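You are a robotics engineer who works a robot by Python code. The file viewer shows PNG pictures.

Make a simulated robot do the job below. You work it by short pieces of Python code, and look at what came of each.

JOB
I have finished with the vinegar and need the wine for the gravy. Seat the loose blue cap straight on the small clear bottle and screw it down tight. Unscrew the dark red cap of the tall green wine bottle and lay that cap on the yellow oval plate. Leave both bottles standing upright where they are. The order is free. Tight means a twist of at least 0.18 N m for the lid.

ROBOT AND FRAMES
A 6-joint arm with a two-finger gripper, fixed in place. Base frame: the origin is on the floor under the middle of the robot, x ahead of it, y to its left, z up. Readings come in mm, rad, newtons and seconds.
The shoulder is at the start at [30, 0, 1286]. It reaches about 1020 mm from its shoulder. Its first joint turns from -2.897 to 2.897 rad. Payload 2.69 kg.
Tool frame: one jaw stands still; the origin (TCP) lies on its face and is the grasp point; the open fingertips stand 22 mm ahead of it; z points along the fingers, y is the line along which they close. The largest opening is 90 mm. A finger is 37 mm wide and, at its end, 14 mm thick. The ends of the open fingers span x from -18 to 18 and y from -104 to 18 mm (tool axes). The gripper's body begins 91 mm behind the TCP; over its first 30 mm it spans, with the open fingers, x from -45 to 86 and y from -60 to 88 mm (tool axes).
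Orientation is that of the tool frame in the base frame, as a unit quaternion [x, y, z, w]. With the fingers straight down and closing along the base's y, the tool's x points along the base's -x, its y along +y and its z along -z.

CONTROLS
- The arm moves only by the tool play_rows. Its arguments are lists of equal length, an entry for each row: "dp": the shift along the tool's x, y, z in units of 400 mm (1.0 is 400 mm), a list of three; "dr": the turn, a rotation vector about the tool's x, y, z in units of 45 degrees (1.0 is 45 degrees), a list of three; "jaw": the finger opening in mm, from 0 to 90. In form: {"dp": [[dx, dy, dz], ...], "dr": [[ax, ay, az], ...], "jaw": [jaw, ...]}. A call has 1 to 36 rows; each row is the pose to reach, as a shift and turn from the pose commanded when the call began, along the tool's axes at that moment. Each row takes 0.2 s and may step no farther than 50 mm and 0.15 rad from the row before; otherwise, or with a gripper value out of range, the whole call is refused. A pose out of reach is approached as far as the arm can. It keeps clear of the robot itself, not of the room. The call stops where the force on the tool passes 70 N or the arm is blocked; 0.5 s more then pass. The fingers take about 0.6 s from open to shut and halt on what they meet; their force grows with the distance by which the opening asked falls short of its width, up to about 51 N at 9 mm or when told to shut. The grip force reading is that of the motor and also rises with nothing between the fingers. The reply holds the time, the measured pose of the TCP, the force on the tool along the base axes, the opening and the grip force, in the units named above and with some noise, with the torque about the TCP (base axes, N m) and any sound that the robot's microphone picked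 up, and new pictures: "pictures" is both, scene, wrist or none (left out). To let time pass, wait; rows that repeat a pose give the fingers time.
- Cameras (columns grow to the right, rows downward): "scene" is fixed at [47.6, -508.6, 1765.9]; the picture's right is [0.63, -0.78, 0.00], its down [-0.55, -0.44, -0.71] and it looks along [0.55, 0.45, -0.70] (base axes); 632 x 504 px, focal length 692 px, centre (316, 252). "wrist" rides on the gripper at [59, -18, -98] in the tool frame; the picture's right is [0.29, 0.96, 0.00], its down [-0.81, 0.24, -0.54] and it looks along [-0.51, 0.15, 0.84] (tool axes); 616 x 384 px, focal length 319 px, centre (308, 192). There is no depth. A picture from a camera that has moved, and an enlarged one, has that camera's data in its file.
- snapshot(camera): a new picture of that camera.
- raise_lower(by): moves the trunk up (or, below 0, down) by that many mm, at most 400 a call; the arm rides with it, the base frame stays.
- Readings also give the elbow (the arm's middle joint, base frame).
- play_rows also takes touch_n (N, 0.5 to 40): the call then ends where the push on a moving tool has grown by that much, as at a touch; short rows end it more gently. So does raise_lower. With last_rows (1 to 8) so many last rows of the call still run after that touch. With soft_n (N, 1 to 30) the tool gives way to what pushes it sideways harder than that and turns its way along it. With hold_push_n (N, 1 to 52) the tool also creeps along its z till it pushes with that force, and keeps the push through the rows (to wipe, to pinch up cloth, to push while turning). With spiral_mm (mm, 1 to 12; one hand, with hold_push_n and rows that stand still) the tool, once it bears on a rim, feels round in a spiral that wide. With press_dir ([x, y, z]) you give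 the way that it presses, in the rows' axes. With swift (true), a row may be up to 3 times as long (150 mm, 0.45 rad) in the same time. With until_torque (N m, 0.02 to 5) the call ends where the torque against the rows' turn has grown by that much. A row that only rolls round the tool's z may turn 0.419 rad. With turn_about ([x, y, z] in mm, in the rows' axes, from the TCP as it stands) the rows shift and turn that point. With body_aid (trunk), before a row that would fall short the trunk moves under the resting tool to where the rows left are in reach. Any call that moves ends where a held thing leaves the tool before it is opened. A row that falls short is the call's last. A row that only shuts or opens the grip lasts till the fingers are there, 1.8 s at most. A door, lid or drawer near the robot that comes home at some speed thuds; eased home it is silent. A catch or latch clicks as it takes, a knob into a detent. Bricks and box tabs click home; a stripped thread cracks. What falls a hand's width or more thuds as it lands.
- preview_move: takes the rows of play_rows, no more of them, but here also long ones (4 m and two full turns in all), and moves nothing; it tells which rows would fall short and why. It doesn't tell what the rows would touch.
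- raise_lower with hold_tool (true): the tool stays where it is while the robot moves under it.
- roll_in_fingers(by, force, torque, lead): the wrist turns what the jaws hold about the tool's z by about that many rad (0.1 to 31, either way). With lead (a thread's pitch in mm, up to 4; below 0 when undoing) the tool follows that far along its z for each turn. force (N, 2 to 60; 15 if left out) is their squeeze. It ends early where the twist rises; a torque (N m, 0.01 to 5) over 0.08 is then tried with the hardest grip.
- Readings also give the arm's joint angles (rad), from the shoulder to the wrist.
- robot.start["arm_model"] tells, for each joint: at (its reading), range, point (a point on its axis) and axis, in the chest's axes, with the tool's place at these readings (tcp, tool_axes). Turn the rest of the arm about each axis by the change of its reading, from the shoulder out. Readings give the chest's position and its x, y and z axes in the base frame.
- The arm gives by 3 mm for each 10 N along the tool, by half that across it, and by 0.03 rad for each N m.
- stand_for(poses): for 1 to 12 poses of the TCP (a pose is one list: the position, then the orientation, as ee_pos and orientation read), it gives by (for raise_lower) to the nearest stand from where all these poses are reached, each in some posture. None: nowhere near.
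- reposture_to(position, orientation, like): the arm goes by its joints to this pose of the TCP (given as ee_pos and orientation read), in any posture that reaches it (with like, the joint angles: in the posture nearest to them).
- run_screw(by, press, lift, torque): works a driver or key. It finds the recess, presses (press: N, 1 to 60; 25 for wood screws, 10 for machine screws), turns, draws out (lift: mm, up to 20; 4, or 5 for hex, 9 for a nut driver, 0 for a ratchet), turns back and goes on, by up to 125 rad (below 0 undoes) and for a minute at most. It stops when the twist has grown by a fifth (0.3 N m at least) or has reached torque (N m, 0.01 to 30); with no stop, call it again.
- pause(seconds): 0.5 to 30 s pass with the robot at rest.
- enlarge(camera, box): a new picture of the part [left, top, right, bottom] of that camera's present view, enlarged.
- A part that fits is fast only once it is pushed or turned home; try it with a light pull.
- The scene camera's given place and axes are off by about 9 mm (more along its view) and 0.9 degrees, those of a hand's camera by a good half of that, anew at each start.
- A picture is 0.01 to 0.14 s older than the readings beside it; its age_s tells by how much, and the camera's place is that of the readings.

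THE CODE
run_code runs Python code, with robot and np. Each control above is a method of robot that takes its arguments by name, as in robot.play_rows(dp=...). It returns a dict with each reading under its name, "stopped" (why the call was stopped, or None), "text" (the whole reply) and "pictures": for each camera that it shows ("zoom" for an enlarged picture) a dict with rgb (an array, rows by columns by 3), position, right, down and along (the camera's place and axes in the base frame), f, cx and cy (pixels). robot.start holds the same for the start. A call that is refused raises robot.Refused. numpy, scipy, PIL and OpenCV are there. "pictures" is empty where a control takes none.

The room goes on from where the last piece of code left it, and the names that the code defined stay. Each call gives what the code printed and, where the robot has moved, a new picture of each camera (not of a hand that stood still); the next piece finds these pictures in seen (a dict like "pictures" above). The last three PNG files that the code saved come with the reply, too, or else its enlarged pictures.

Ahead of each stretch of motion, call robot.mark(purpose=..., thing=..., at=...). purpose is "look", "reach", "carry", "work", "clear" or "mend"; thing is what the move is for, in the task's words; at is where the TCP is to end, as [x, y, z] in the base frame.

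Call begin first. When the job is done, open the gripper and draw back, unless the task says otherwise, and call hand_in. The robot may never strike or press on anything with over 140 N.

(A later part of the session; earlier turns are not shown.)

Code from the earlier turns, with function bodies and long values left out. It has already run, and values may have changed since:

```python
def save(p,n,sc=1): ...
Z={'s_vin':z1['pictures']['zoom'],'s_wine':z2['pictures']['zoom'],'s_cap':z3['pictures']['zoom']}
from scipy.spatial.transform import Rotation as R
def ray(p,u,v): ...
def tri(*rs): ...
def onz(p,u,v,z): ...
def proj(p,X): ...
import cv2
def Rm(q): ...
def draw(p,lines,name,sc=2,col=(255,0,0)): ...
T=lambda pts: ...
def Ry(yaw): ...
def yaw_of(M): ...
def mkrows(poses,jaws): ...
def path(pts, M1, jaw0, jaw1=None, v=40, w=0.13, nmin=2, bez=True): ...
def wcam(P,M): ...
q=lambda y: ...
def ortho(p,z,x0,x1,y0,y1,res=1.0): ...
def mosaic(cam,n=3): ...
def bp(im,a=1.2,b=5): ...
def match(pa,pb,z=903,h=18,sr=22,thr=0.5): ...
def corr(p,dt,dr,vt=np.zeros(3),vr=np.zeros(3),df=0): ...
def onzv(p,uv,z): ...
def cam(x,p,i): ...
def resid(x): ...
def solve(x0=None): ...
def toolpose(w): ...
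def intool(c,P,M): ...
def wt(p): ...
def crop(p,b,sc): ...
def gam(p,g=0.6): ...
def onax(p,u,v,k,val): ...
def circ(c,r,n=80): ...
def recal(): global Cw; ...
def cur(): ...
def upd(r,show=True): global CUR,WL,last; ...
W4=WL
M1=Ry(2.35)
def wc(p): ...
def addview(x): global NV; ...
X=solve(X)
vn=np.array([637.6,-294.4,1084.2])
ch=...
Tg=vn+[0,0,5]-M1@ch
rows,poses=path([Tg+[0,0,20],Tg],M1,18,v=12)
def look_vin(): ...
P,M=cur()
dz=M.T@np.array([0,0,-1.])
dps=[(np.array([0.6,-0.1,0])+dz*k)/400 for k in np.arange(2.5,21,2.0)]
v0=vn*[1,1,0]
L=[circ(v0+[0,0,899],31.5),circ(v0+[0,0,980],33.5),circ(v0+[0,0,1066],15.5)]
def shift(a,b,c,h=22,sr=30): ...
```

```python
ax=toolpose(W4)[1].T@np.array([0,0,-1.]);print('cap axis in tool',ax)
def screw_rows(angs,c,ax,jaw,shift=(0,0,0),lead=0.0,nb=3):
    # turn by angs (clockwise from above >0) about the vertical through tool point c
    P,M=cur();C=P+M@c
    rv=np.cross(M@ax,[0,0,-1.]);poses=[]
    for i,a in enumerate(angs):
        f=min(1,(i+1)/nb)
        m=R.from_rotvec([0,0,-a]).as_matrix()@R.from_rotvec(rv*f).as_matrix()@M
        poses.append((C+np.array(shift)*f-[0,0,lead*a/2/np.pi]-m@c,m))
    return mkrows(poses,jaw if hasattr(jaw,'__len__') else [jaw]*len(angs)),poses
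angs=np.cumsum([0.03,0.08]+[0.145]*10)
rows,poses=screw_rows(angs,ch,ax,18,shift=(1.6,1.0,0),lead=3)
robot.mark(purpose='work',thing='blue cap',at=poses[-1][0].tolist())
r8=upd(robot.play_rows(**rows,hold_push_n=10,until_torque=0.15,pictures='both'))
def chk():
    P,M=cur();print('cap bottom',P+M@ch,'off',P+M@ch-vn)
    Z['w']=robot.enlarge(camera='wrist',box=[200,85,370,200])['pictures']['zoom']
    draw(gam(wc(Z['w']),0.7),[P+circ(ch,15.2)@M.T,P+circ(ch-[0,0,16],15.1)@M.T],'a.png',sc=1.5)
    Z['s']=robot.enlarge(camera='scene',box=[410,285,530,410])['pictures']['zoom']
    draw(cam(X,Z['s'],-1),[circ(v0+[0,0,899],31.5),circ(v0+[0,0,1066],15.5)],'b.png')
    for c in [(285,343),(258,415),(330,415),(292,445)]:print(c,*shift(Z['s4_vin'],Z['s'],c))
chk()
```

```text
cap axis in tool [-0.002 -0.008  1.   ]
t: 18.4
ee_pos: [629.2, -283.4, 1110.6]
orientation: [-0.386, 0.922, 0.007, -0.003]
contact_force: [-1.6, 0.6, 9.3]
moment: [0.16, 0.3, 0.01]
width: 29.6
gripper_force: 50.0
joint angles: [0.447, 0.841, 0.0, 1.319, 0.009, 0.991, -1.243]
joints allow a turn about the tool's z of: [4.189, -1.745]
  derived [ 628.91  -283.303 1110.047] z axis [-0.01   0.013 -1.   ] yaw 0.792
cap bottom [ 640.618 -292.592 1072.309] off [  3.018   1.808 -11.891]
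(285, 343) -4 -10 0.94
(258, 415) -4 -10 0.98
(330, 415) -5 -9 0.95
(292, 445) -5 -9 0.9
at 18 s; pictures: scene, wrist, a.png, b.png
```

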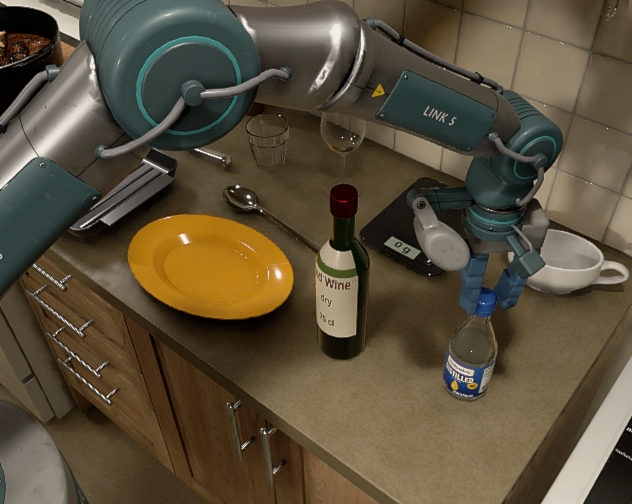

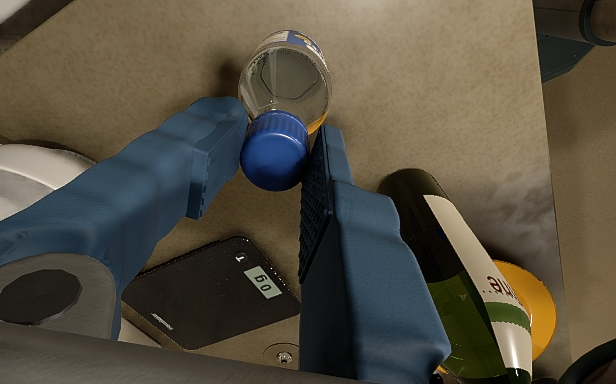

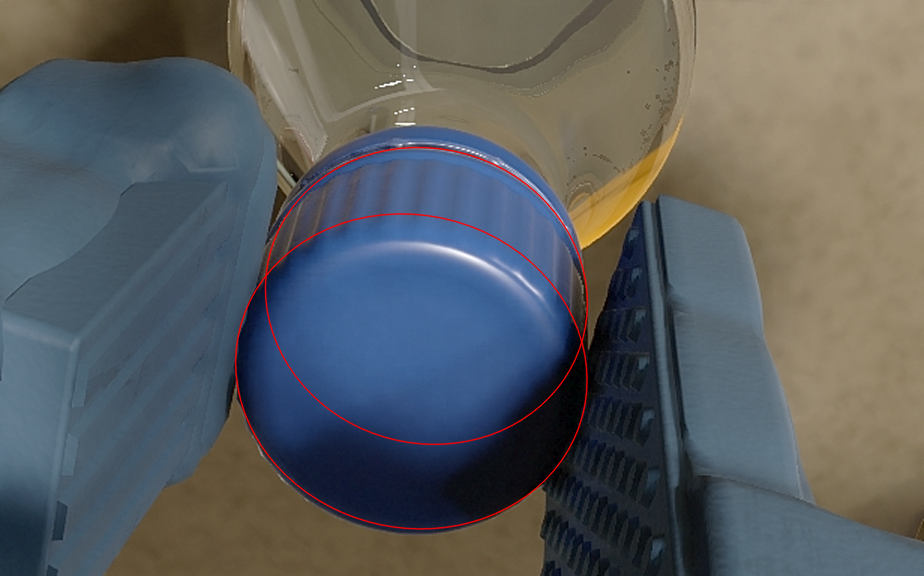

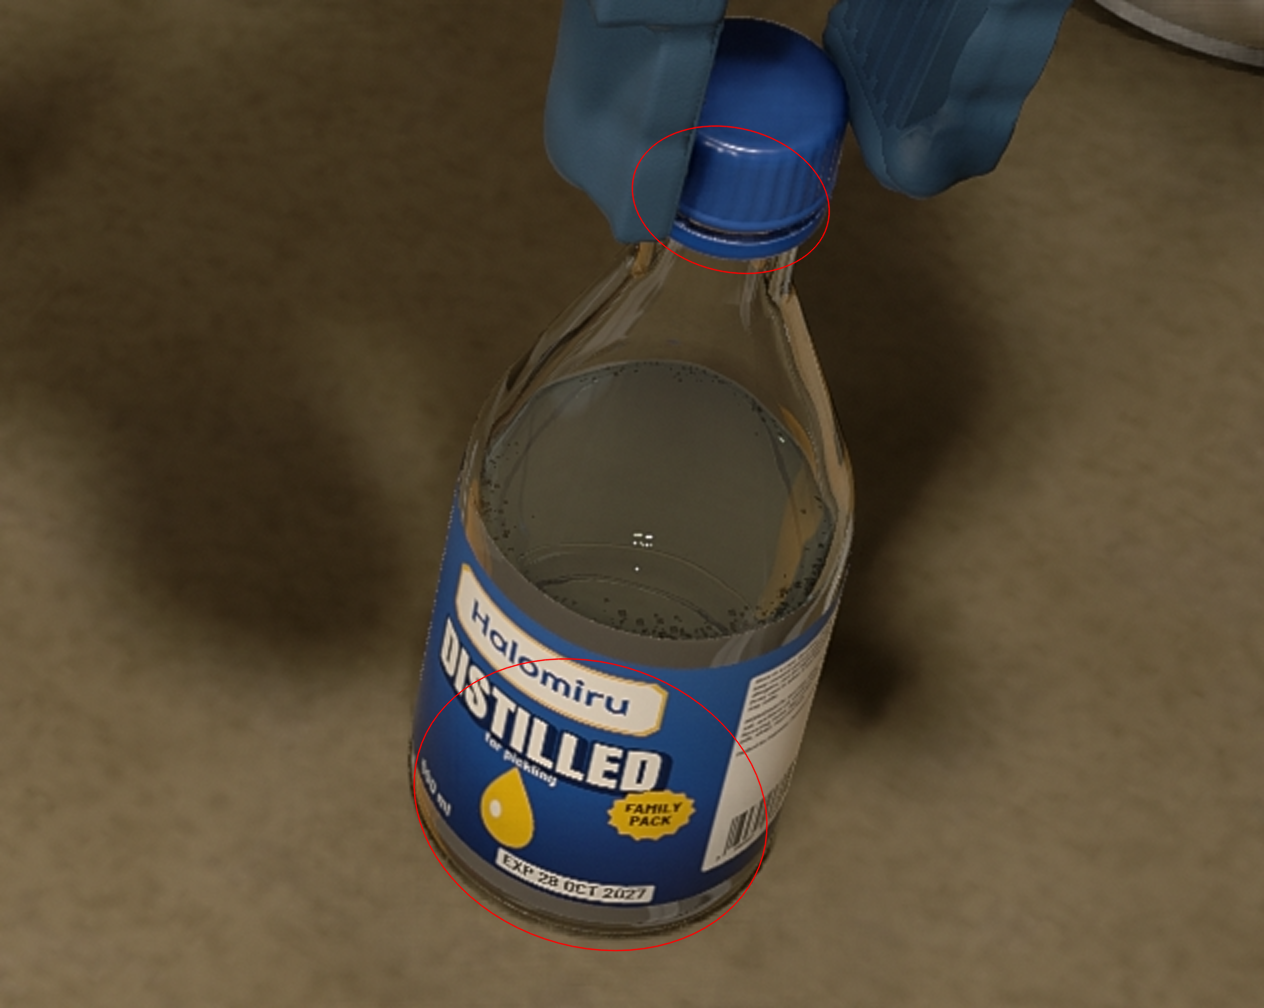

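```python
W8=WL
def screw_rows(angs,c,ax,jaw,shift=(0,0,0),lead=0.0,nb=3,g=0.6):
    P,M=cur();C=P+M@c
    rv=np.cross(M@ax,[0,0,-1.])*g;poses=[]
    for i,a in enumerate(angs):
        f=min(1,(i+1)/nb)
        m=R.from_rotvec(rv*f).as_matrix()@M@R.from_rotvec(ax*a).as_matrix()
        poses.append((C+np.array(shift)*f-[0,0,lead*a/2/np.pi]-m@c,m))
    return mkrows(poses,jaw if hasattr(jaw,'__len__') else [jaw]*len(angs)),poses
def unwrap(rows):
    prev=np.zeros(3)
    for i,d in enumerate(rows['dr']):
        d=np.array(d);n=np.linalg.norm(d)
        if n>1e-9:
            alt=d*(n-8)/n
            if np.linalg.norm(alt-prev)<np.linalg.norm(d-prev): d=alt
        rows['dr'][i]=d.tolist();prev=d
    return rows
angs=np.cumsum([0.06]+[0.13]*30+[0.06])
rows,poses=screw_rows(angs,ch,ax,18,lead=3);unwrap(rows)
pv=robot.preview_move(**rows)['text'];print(pv);assert pv.startswith('every')
robot.mark(purpose='work',thing='blue cap',at=poses[-1][0].tolist())
r9=upd(robot.play_rows(**rows,hold_push_n=16,until_torque=0.14,pictures='both'))
chk()
```

```text
every row is in reach
t: 24.1
ee_pos: [653.8, -303.8, 1108.1]
orientation: [0.917, 0.398, 0.002, 0.004]
contact_force: [-1.0, -1.3, 1.6]
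moment: [-0.13, 0.06, 0.06]
width: 29.6
gripper_force: 48.8
joint angles: [0.454, 0.904, 0.0, 1.197, -0.003, 1.026, 1.873]
joints allow a turn about the tool's z of: [1.047, -4.887]
stopped in row 26: the torque grew by the amount asked; the commanded pose is now the measured one
  derived [ 652.763 -304.424 1108.694] z axis [ 0.007 -0.007 -1.   ] yaw -2.325
cap bottom [ 640.728 -295.219 1071.038] off [  3.128  -0.819 -13.162]
(285, 343) 7 -5 0.86
(258, 415) -8 -14 0.88
(330, 415) -11 -6 0.76
(292, 445) 7 -4 0.79
at 24 s; pictures: scene, wrist, a.png, b.png
```

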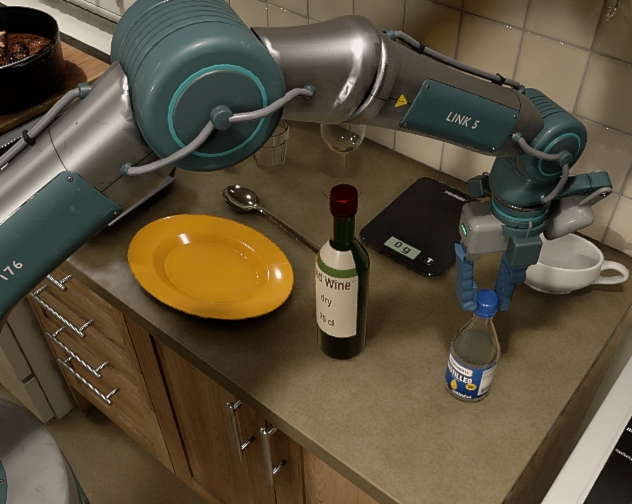

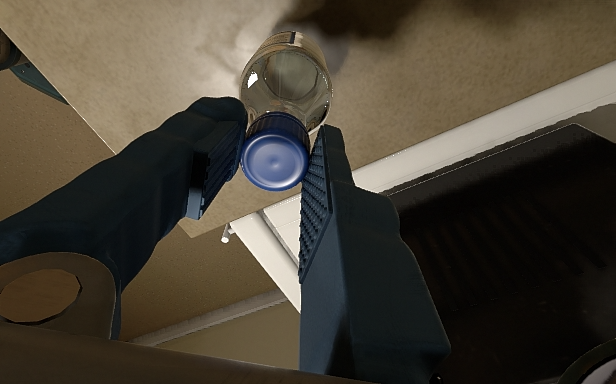

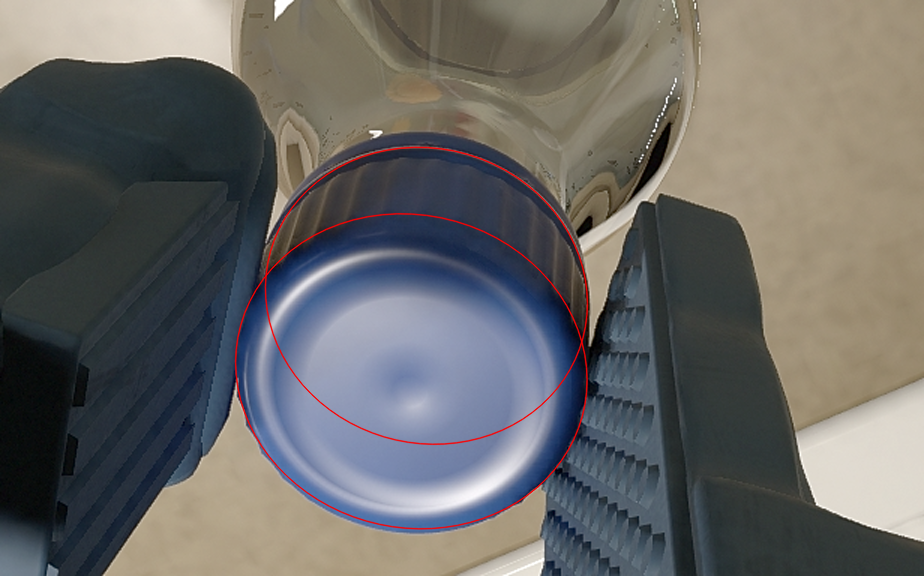

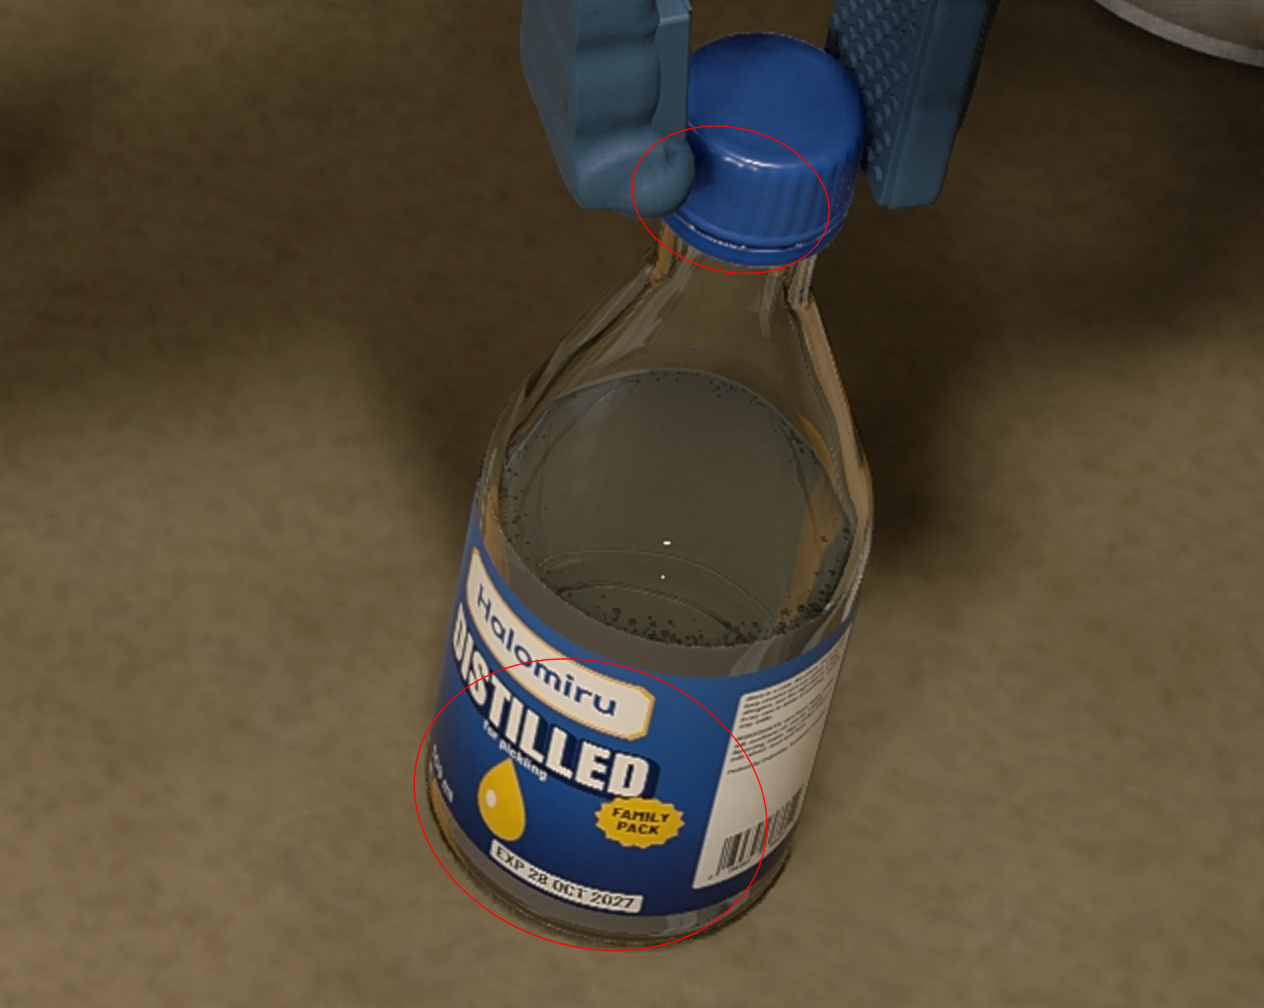

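```python
Z['s9']=Z['s']
angs=np.cumsum([0]*4+[0.012]*9)
rows,poses=screw_rows(angs,ch,ax,18,g=0.3)
robot.mark(purpose='work',thing='blue cap',at=poses[-1][0].tolist())
r10=upd(robot.play_rows(**rows,hold_push_n=36,until_torque=0.32,pictures='both'))
chk()
def tq(r,c):
    P,M=cur();return np.array(r['moment'])-np.cross(M@c/1000,r['contact_force'])
print('about cap',tq(r10,ch))
for c in [(285,343),(252,400),(320,410),(285,440)]:print(c,*shift(Z['s9'],Z['s'],c))
```

```text
t: 28.4
ee_pos: [652.7, -305.8, 1109.2]
orientation: [0.936, 0.352, 0.004, 0.003]
contact_force: [-3.4, 1.9, 34.8]
moment: [0.11, 0.32, 0.21]
width: 29.6
gripper_force: 49.0
joint angles: [0.457, 0.923, 0.0, 1.169, 0.002, 1.038, 1.963]
joints allow a turn about the tool's z of: [1.047, -4.887]
  derived [ 653.359 -305.89  1108.795] z axis [ 0.011 -0.003 -1.   ] yaw -2.422
cap bottom [ 642.428 -295.37  1071.147] off [  4.828  -0.97  -13.053]
(285, 343) 7 -6 0.85
(258, 415) -13 -19 0.83
(330, 415) -18 -7 0.71
(292, 445) 7 -5 0.75
about cap [-0.328 -0.188  0.195]
(285, 343) -5 -4 0.94
(252, 400) -5 -5 0.97
(320, 410) -6 -2 0.94
(285, 440) -2 -2 0.87
at 28 s; pictures: scene, wrist, a.png, b.png
```

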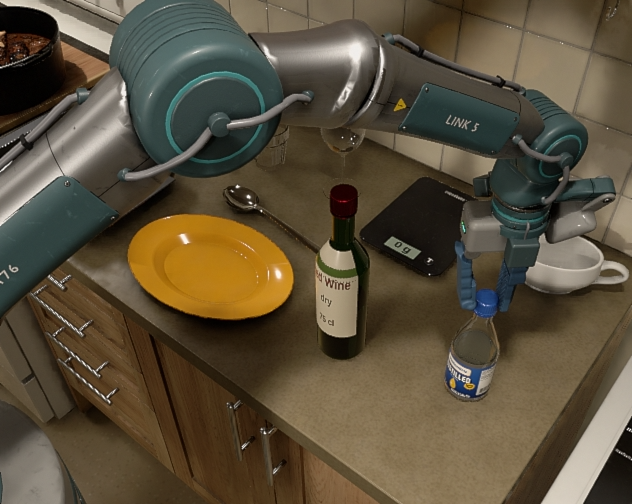

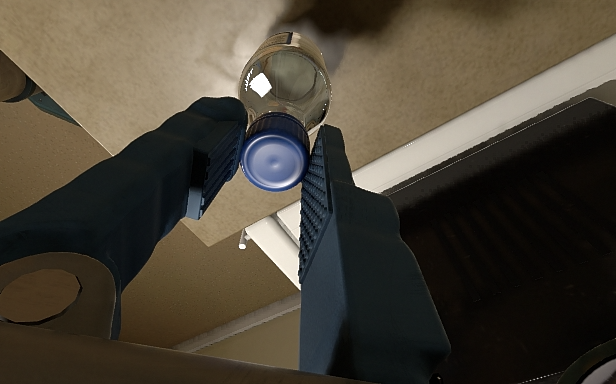

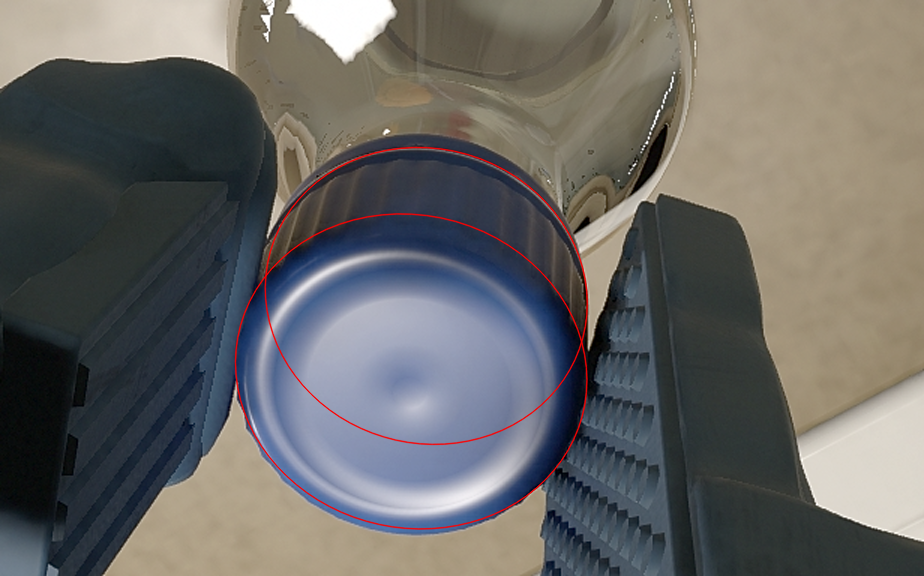

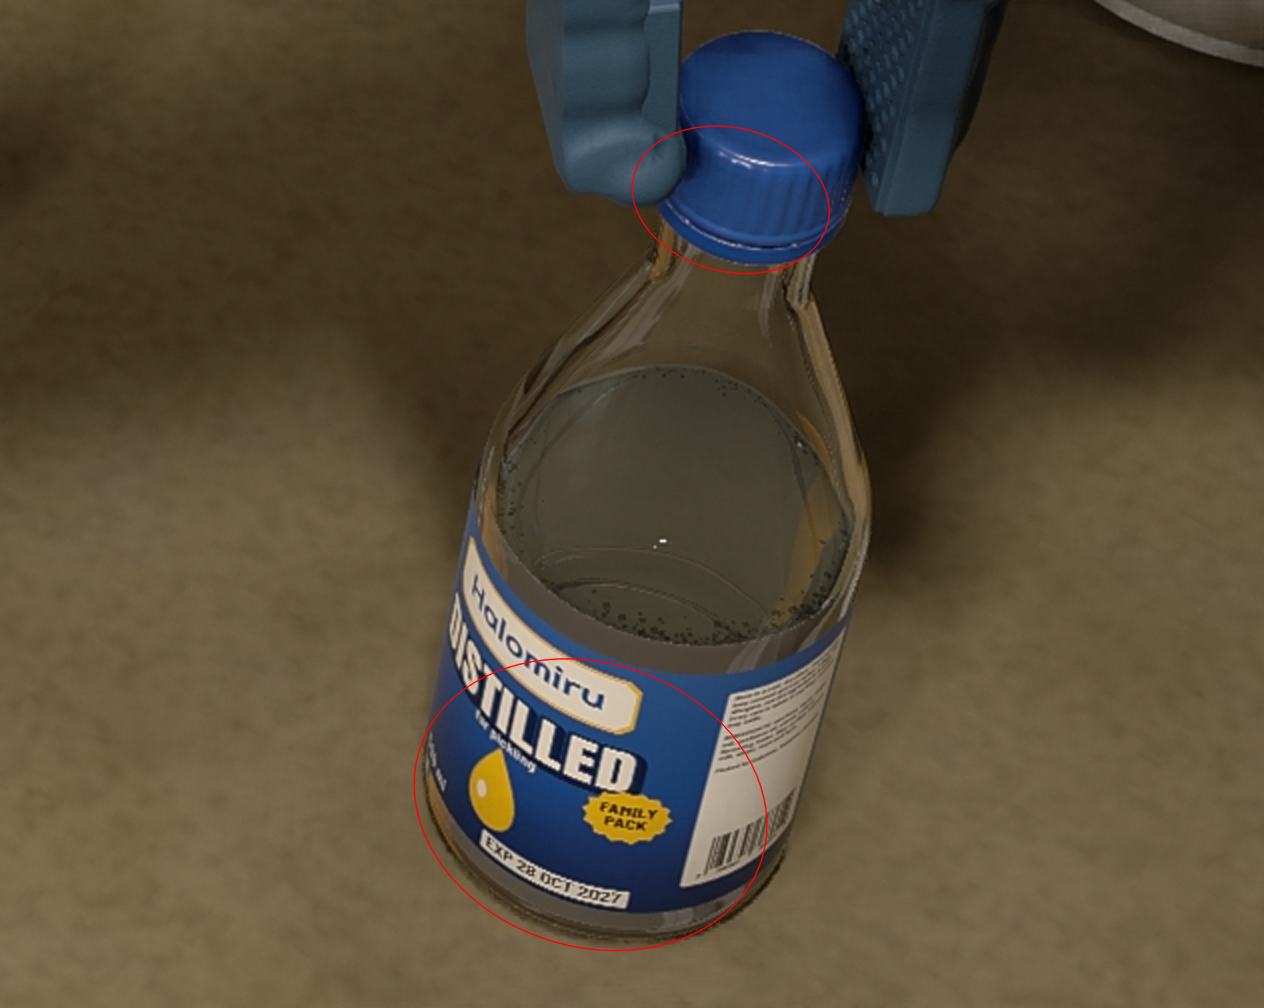

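```python
def cop(r,c,zb=898,wgt=4.5):
    P,M=cur();B=P+M@c;B[2]=zb
    F=np.array(r.get('mean force',r['contact_force']));Mb=np.array(r['moment'])-np.cross((B-P)/1000,F);N=F[2]+wgt
    print('F',F,'centre of pressure',np.array([-Mb[1],Mb[0]])/N*1000,'twist %.3f'%Mb[2]);return Mb
def nudge_rows(sh,rv,angs,c,ax,jaw,nb=2):
    P,M=cur();poses=[]
    for i,a in enumerate(angs):
        f=min(1,(i+1)/nb);m0=R.from_rotvec(np.array(rv)*f).as_matrix()@M;C=P+np.array(sh)*f+m0@c
        m=m0@R.from_rotvec(ax*a).as_matrix();poses.append((C-m@c,m))
    return unwrap(mkrows(poses,[jaw]*len(angs))),poses
cop(r10,ch);Z['s10']=Z['s']
rows,poses=nudge_rows((-1.3,0.7,0),(-0.008,-0.003,0),[0]*5,ch,ax,18)
r11=upd(robot.play_rows(**rows,hold_push_n=48,pictures='both'));cop(r11,ch)
Z['s']=robot.enlarge(camera='scene',box=[410,285,530,410])['pictures']['zoom']
for c in [(380,90),(285,343),(252,400),(320,410),(285,440)]:print(c,*shift(Z['s10'],Z['s'],c))
```

```text
F [-3.4  1.9 34.8] centre of pressure [ 19.774 -16.707] twist 0.195
t: 29.6
ee_pos: [652.2, -305.4, 1109.3]
orientation: [0.936, 0.351, 0.005, 0.006]
contact_force: [-0.5, -1.6, 49.0]
mean force: [-0.95, -1.1, 48.2]
moment: [0.32, 0.6, 0.16]
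width: 29.6
gripper_force: 48.8
joint angles: [0.456, 0.92, 0.0, 1.176, -0.002, 1.028, 1.97]
joints allow a turn about the tool's z of: [0.873, -4.887]
  derived [ 652.878 -306.508 1109.604] z axis [ 0.014 -0.009 -1.   ] yaw -2.424
F [-0.95 -1.1  48.2 ] centre of pressure [2.272 1.053] twist 0.138
(380, 90) -3 0 0.93
(285, 343) -1 0 1.0
(252, 400) -1 0 0.98
(320, 410) -1 0 0.99
(285, 440) -1 0 0.95
at 30 s; pictures: scene, wrist, 098_zoom.png
```

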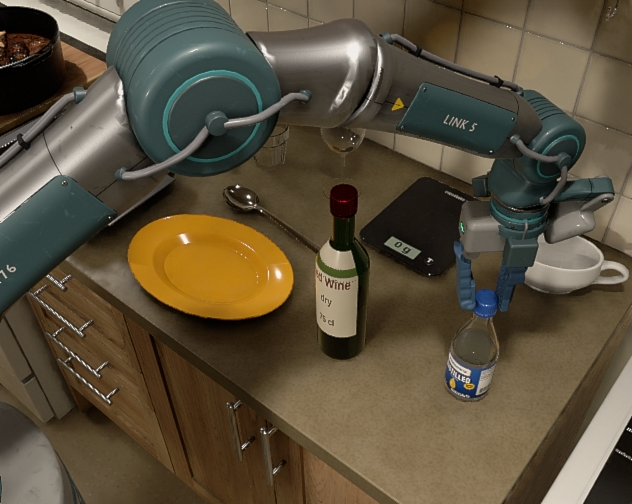

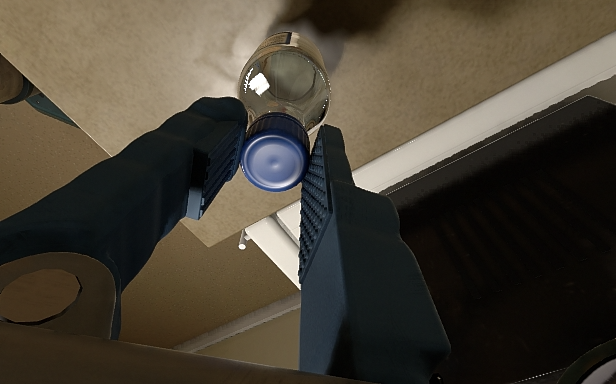

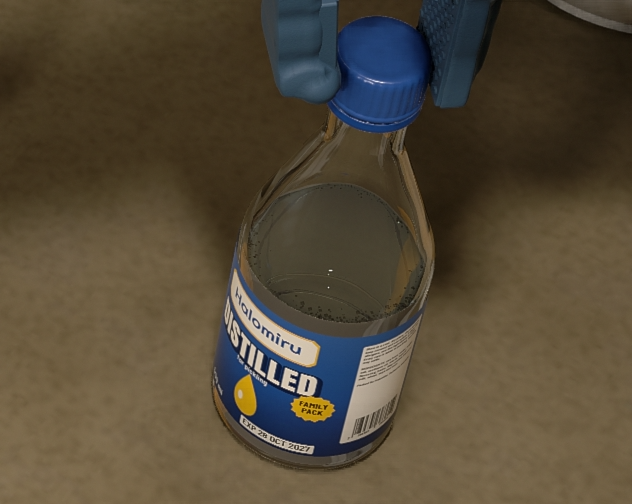

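```python
Z['s11']=Z['s']
ax=cur()[1].T@np.array([0,0,-1.])
rows,poses=nudge_rows((0,0,0),(0,0,0),np.cumsum([0.015]*7),ch,ax,18)
r12=upd(robot.play_rows(**rows,hold_push_n=48,until_torque=0.28,pictures='both'));cop(r12,ch)
Z['s']=robot.enlarge(camera='scene',box=[410,285,530,410])['pictures']['zoom']
for c in [(380,90),(285,343),(252,400),(320,410),(285,440)]:print(c,*shift(Z['s11'],Z['s'],c))
```

```text
t: 31.6
ee_pos: [651.9, -306.3, 1109.0]
orientation: [0.953, 0.304, 0.007, 0.007]
contact_force: [1.3, -0.4, 45.7]
moment: [0.27, 0.55, 0.28]
width: 29.6
gripper_force: 49.3
joint angles: [0.457, 0.916, 0.0, 1.182, -0.002, 1.025, 2.068]
joints allow a turn about the tool's z of: [0.873, -5.061]
  derived [ 651.497 -307.196 1107.837] z axis [ 0.017 -0.009 -1.   ] yaw -2.525
F [ 1.3 -0.4 45.7] centre of pressure [-7.686 -3.317] twist 0.291
(380, 90) -2 0 0.93
(285, 343) 0 0 0.98
(252, 400) 0 0 0.99
(320, 410) 0 0 0.98
(285, 440) 0 0 0.97
at 32 s; pictures: scene, wrist, 101_zoom.png
```

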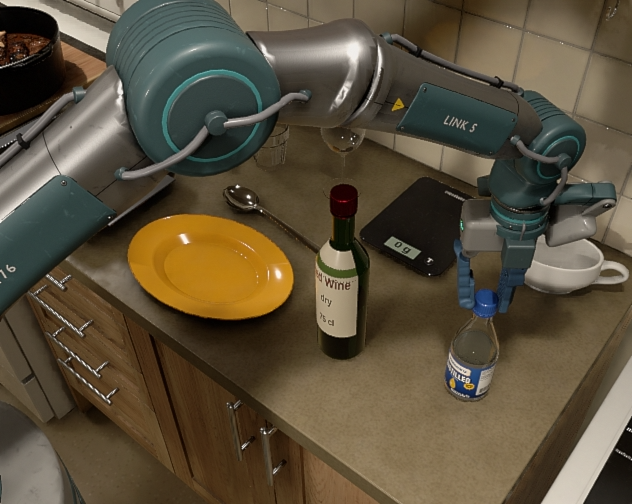

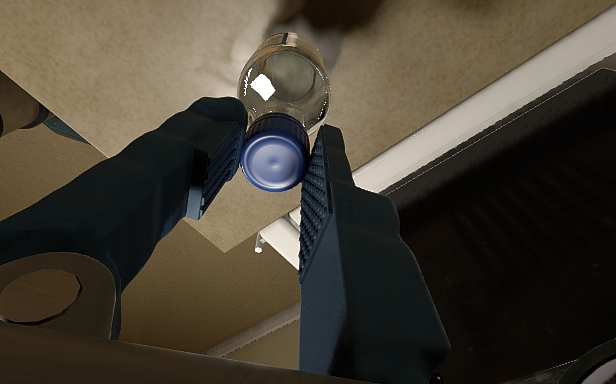

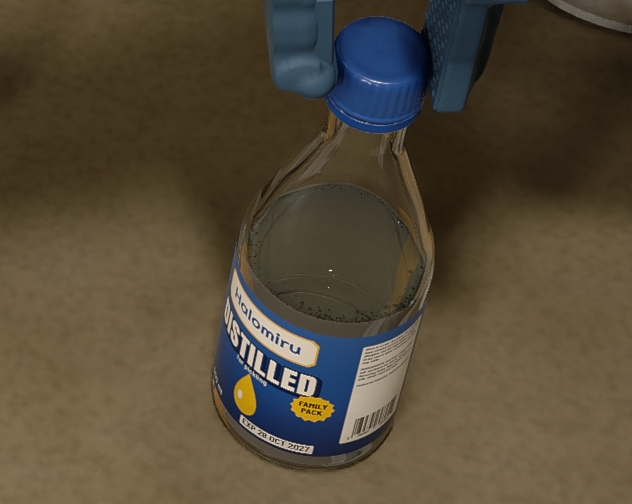

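```python
ax=cur()[1].T@np.array([0,0,-1.])
rows,poses=nudge_rows((0.3,0,0),(0,0,0),np.cumsum([0.017]*4),ch,ax,18)
r13=upd(robot.play_rows(**rows,hold_push_n=48,until_torque=0.15,pictures='both'));cop(r13,ch)
Z['s']=robot.enlarge(camera='scene',box=[410,285,530,410])['pictures']['zoom']
for c in [(380,90),(285,343),(252,400),(320,410),(285,440)]:print(c,*shift(Z['s11'],Z['s'],c))
Z['s13_wc']=robot.enlarge(camera='scene',box=[305,172,385,240])['pictures']['zoom']
Z['s13_w']=robot.enlarge(camera='scene',box=[270,225,420,370])['pictures']['zoom']
wn=np.array([587.9,-105.4,1196.5]);w0=wn*[1,1,0]
L=[circ(wn,17),circ(wn-[0,0,22],17.5),circ(w0+[0,0,899],35.5),circ(w0+[0,0,1060],37.5)]
draw(gam(cam(X,Z['s13_wc'],-1)),L,'a.png',sc=1.5);draw(gam(cam(X,Z['s13_w'],-1)),L,'b.png',sc=1.5);draw(gam(wc(W8),0.8),L,'c.png')
```

```text
t: 32.7
ee_pos: [651.5, -307.2, 1108.4]
orientation: [0.963, 0.271, 0.005, 0.006]
contact_force: [0.4, -1.4, 47.0]
moment: [0.29, 0.52, 0.33]
width: 29.6
gripper_force: 50.0
joint angles: [0.459, 0.916, 0.0, 1.182, -0.003, 1.026, 2.136]
joints allow a turn about the tool's z of: [0.698, -5.061]
  derived [ 650.568 -308.896 1108.845] z axis [ 0.016 -0.011 -1.   ] yaw -2.592
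F [ 0.4 -1.4 47. ] centre of pressure [-3.74   0.421] twist 0.323
(380, 90) 1 1 0.93
(285, 343) -1 0 0.98
(252, 400) 0 0 0.98
(320, 410) -1 0 0.99
(285, 440) -1 0 0.97
at 33 s; pictures: scene, wrist, a.png, b.png, c.png
```

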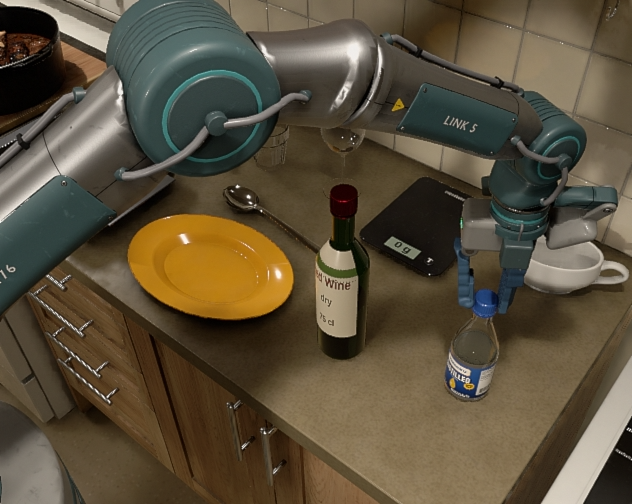

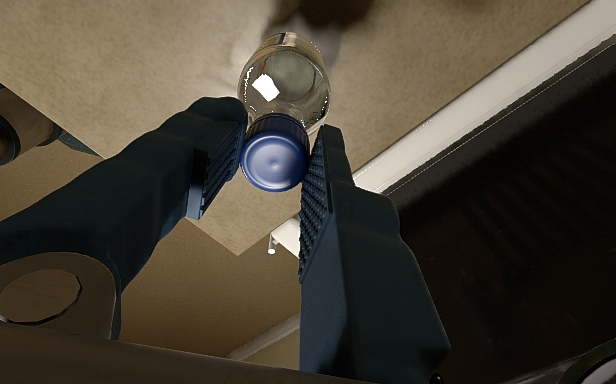

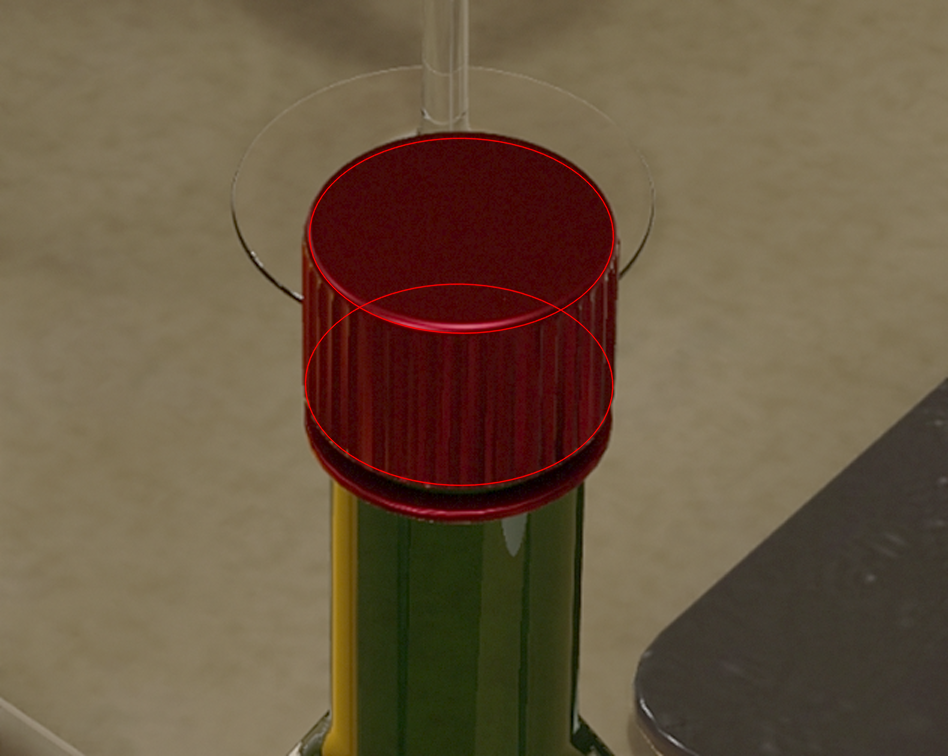

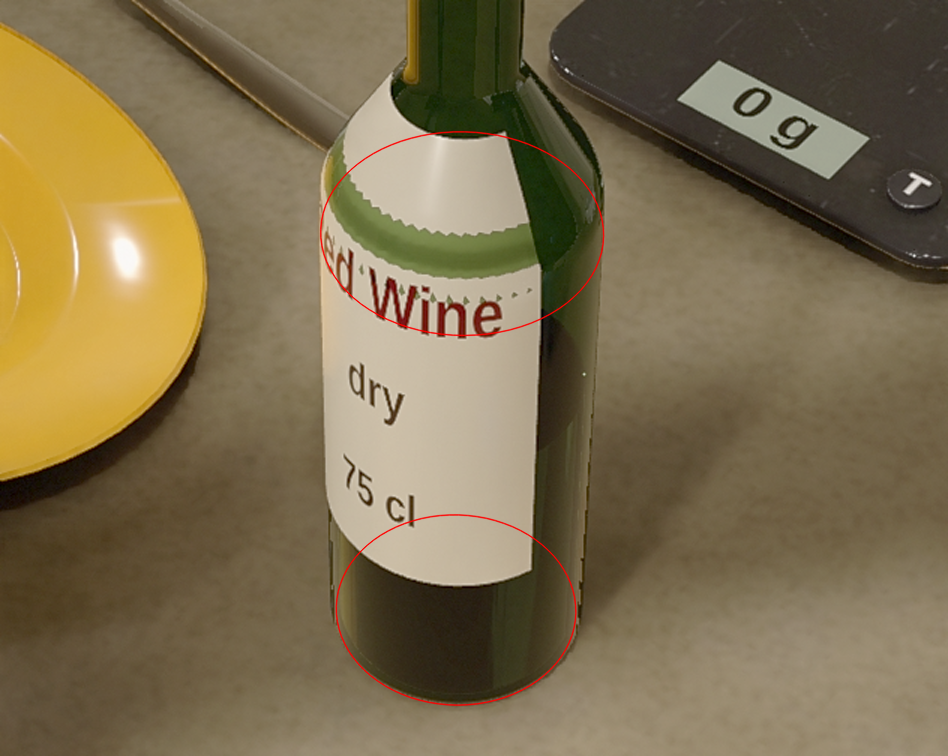

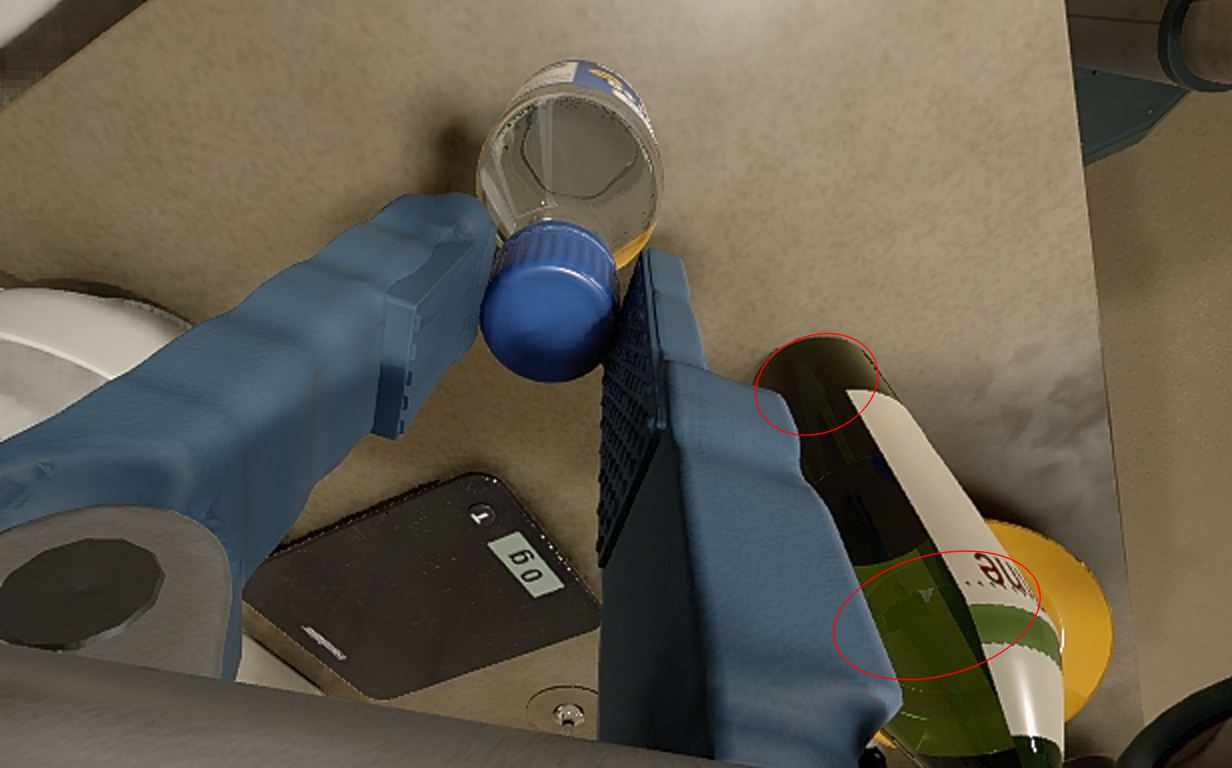

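```python
P,M=cur();poses=[];jaws=[]
for f,j,dy in [(0.4,18,0),(0.8,18,0),(1,18,0),(1,42,0),(1,56,1),(1,56,4)]:
    poses.append((P+np.array([1.2,0,12.5])*f+M[:,1]*dy+[0,0,dy],R.from_rotvec(np.array([0.008,0.013,0.006])*f).as_matrix()@M));jaws.append(j)
robot.mark(purpose='clear',thing='blue cap',at=(P+M[:,1]*4+[0,0,3]).tolist())
r14=upd(robot.play_rows(**mkrows(poses,jaws)))
assert r14['width']>50 and np.linalg.norm(r14['contact_force'])<3
wn=np.array([588.3,-105.3,1196.5])
M1=Ry(-3.02);P,M=cur()
Tg=wn+M1[:,1]*23+[0,0,35+18]
rows,poses=path([P+[0,0,130],P+[-10,25,200],Tg+[5,-25,30],Tg],M1,56,v=35)
for p,m in poses:print(p.round(),(p+m@[0,-70,35]).round())
pv=robot.preview_move(**rows)['text'];print(pv);assert pv.startswith('every')
assert all((p+m@[0,-70,35])[2]>1210 or np.linalg.norm((p+m@[0,-70,35]-wn)[:2])>75 for p,m in poses)
robot.mark(purpose='reach',thing='dark red cap of the wine bottle',at=Tg.tolist())
r15=upd(robot.play_rows(**rows,pictures='both'));W15=WL
Z['w15']=robot.enlarge(camera='wrist',box=[180,60,380,190])['pictures']['zoom']
draw(gam(wc(Z['w15'])),[circ(wn,17.4),circ(wn-[0,0,22],17.6)],'a.png')
Z['s15']=robot.enlarge(camera='scene',box=[295,140,405,230])['pictures']['zoom']
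P,M=cur()
draw(gam(cam(X,Z['s15'],-1)),[circ(wn,17.4),P+np.array([(-15,0,35),(15,0,35),(15,9,35),(-15,9,35),(-15,0,35)])@M.T],'b.png',sc=1.5)
Z['s15v']=robot.enlarge(camera='scene',box=[410,285,530,410])['pictures']['zoom'];save(Z['s15v'],'c.png')
```

```text
t: 34.7
ee_pos: [653.2, -310.0, 1100.7]
orientation: [0.964, 0.265, -0.002, 0.002]
contact_force: [0.2, -0.6, 0.4]
moment: [-0.01, -0.01, -0.03]
width: 55.7
gripper_force: 0.1
joint angles: [0.461, 0.927, 0.0, 1.173, -0.005, 1.037, 2.147]
joints allow a turn about the tool's z of: [0.873, -5.061]
  derived [ 652.768 -311.445 1100.032] z axis [-0.003 -0.004 -1.   ] yaw -2.606
[ 653. -311. 1114.] [ 618. -251. 1079.]
[ 652. -310. 1141.] [ 620. -248. 1106.]
[ 651. -306. 1175.] [ 621. -243. 1140.]
[ 648. -298. 1207.] [ 621. -233. 1172.]
[ 642. -281. 1237.] [ 618. -216. 1202.]
[ 633. -257. 1258.] [ 612. -190. 1223.]
[ 623. -227. 1270.] [ 604. -159. 1235.]
[ 612. -195. 1273.] [ 596. -126. 1237.]
[ 601. -163. 1268.] [ 589.  -94. 1233.]
[ 594. -139. 1258.] [ 584.  -69. 1223.]
[ 591. -128. 1250.] [ 583.  -59. 1214.]
every row is in reach
t: 37.4
ee_pos: [588.8, -125.5, 1249.1]
orientation: [0.998, 0.063, 0.002, 0.001]
contact_force: [-0.1, 0.4, -0.6]
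moment: [0.02, -0.01, 0.01]
width: 55.7
gripper_force: 0.0
joint angles: [0.22, 0.468, 0.0, 1.588, -0.002, 1.079, 2.798]
joints allow a turn about the tool's z of: [0.175, -5.76]
  derived [ 589.854 -125.28  1250.131] z axis [ 0.002 -0.001 -1.   ] yaw -3.017
at 37 s; pictures: scene, wrist, a.png, b.png, c.png
```

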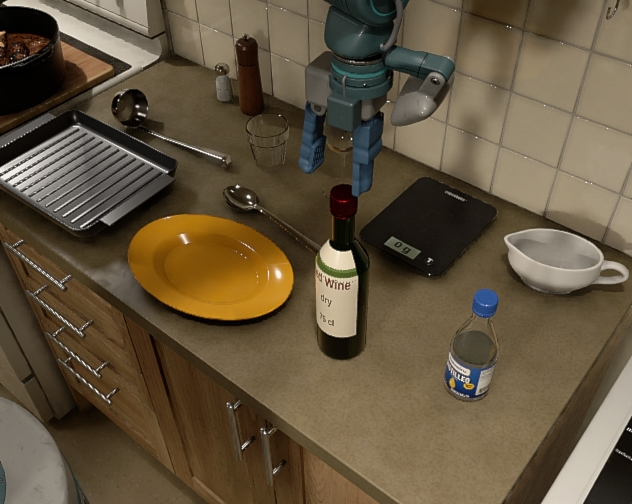

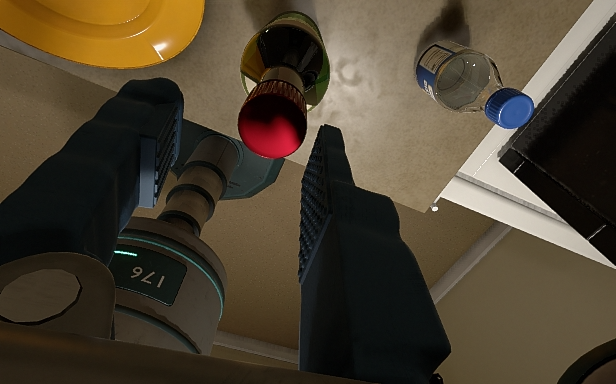

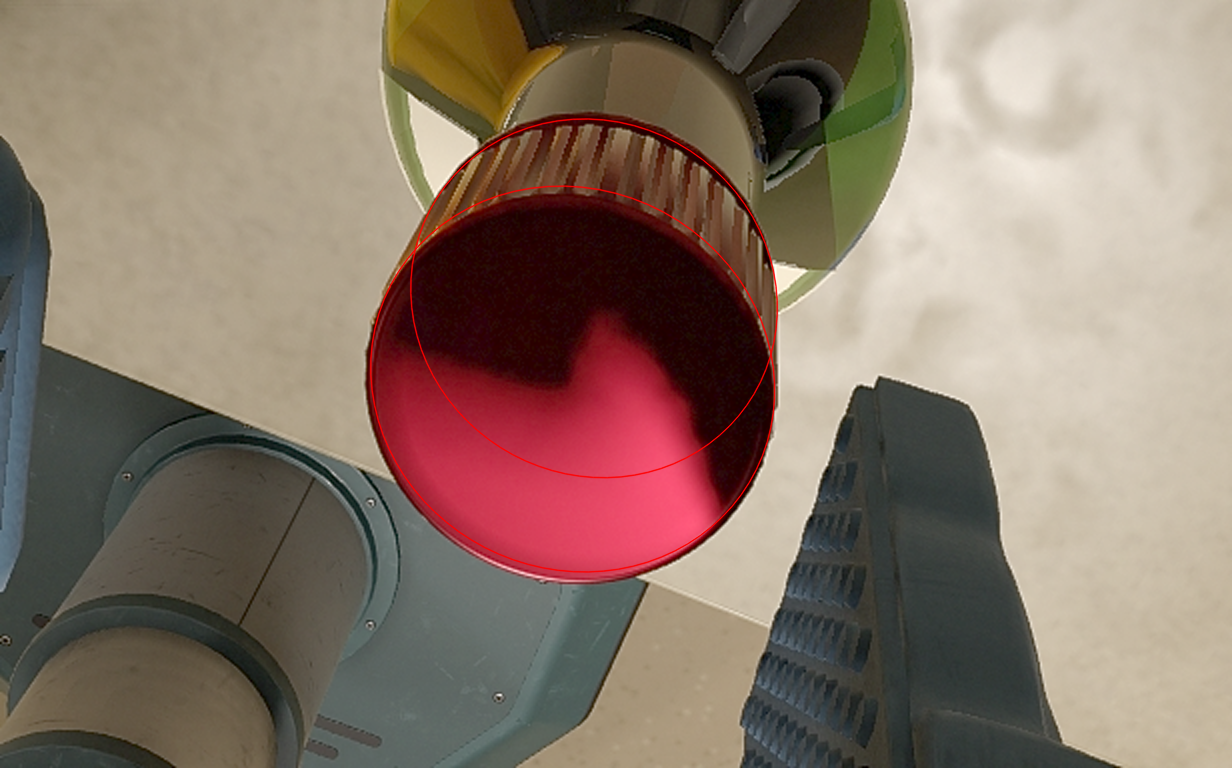

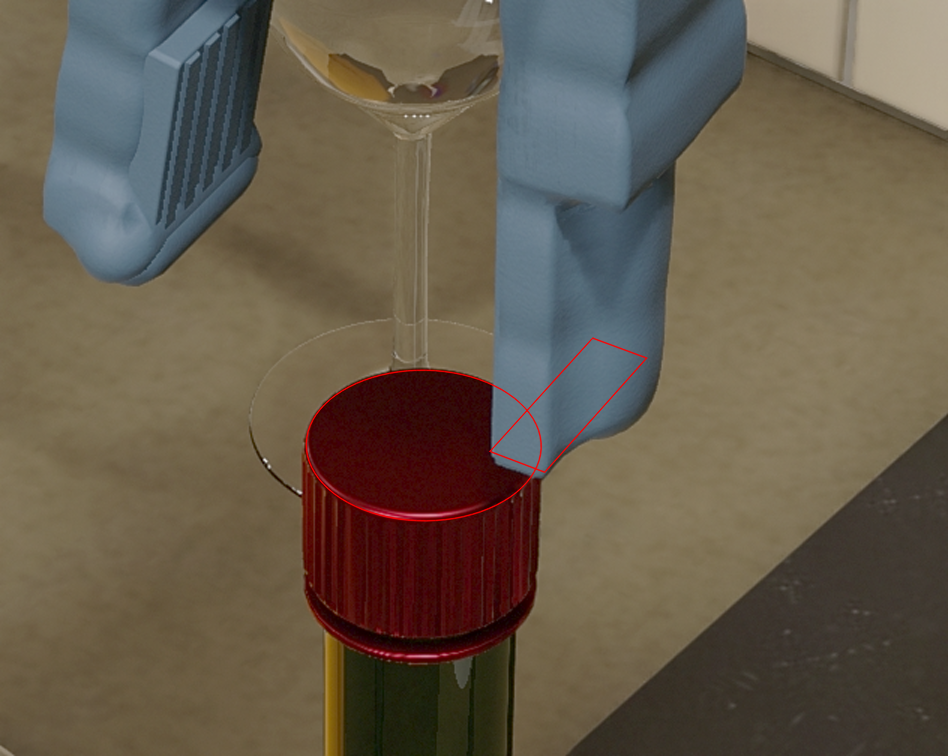

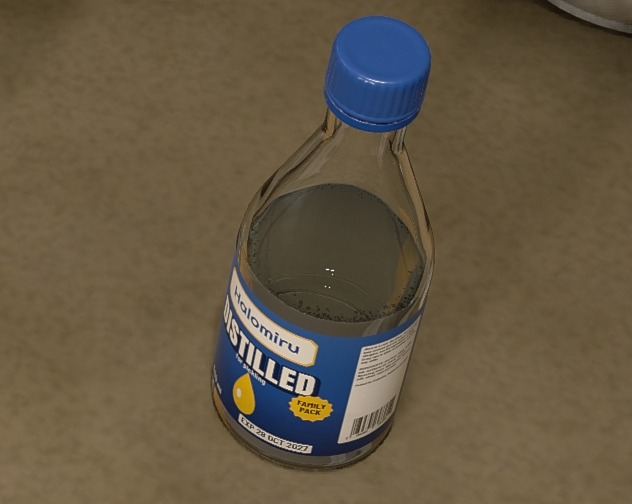

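```python
ct=onax(wt(Z['w15']),285.5,193,2,53.5);P,M=cur();print(ct,P+M@ct)
wn=P+M@ct
Tg=wn+M1[:,1]*20+M1[:,0]*0.5+[0,0,16]
rows,poses=path([Tg],M1,48,v=10)
robot.mark(purpose='reach',thing='dark red cap of the wine bottle',at=Tg.tolist())
r16=upd(robot.play_rows(**rows,touch_n=4,pictures='both'))
def look_wine():
    Z['w']=robot.enlarge(camera='wrist',box=[170,85,370,215])['pictures']['zoom']
    draw(gam(wc(Z['w'])),[circ(wn,17.5),circ(wn-[0,0,22],17.6)],'a.png')
    Z['s']=robot.enlarge(camera='scene',box=[295,150,405,240])['pictures']['zoom']
    P,M=cur()
    draw(gam(cam(X,Z['s'],-1)),[circ(wn,17.4),P+np.array([(-15,0,35),(15,0,35),(15,9,35),(-15,9,35),(-15,0,35)])@M.T],'b.png',sc=1.5)
    print('cap in tool',M.T@(wn-P))
look_wine()
Z['sw0']=robot.enlarge(camera='scene',box=[270,225,420,370])['pictures']['zoom']
```

```text
[  1.18  -20.306  53.5  ] [ 588.583 -105.027 1196.613]
t: 39.5
ee_pos: [592.9, -125.1, 1211.8]
orientation: [0.998, 0.063, 0.001, 0.0]
contact_force: [-0.1, 0.1, 0.4]
moment: [-0.02, -0.01, 0.01]
width: 47.5
gripper_force: 0.0
joint angles: [0.218, 0.511, 0.0, 1.625, -0.002, 0.998, 2.798]
joints allow a turn about the tool's z of: [0.175, -5.76]
  derived [ 592.168 -126.174 1211.965] z axis [ 0.003 -0.    -1.   ] yaw -3.016
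cap in tool [ -0.946 -21.438  15.337]
at 39 s; pictures: scene, wrist, a.png, b.png
```

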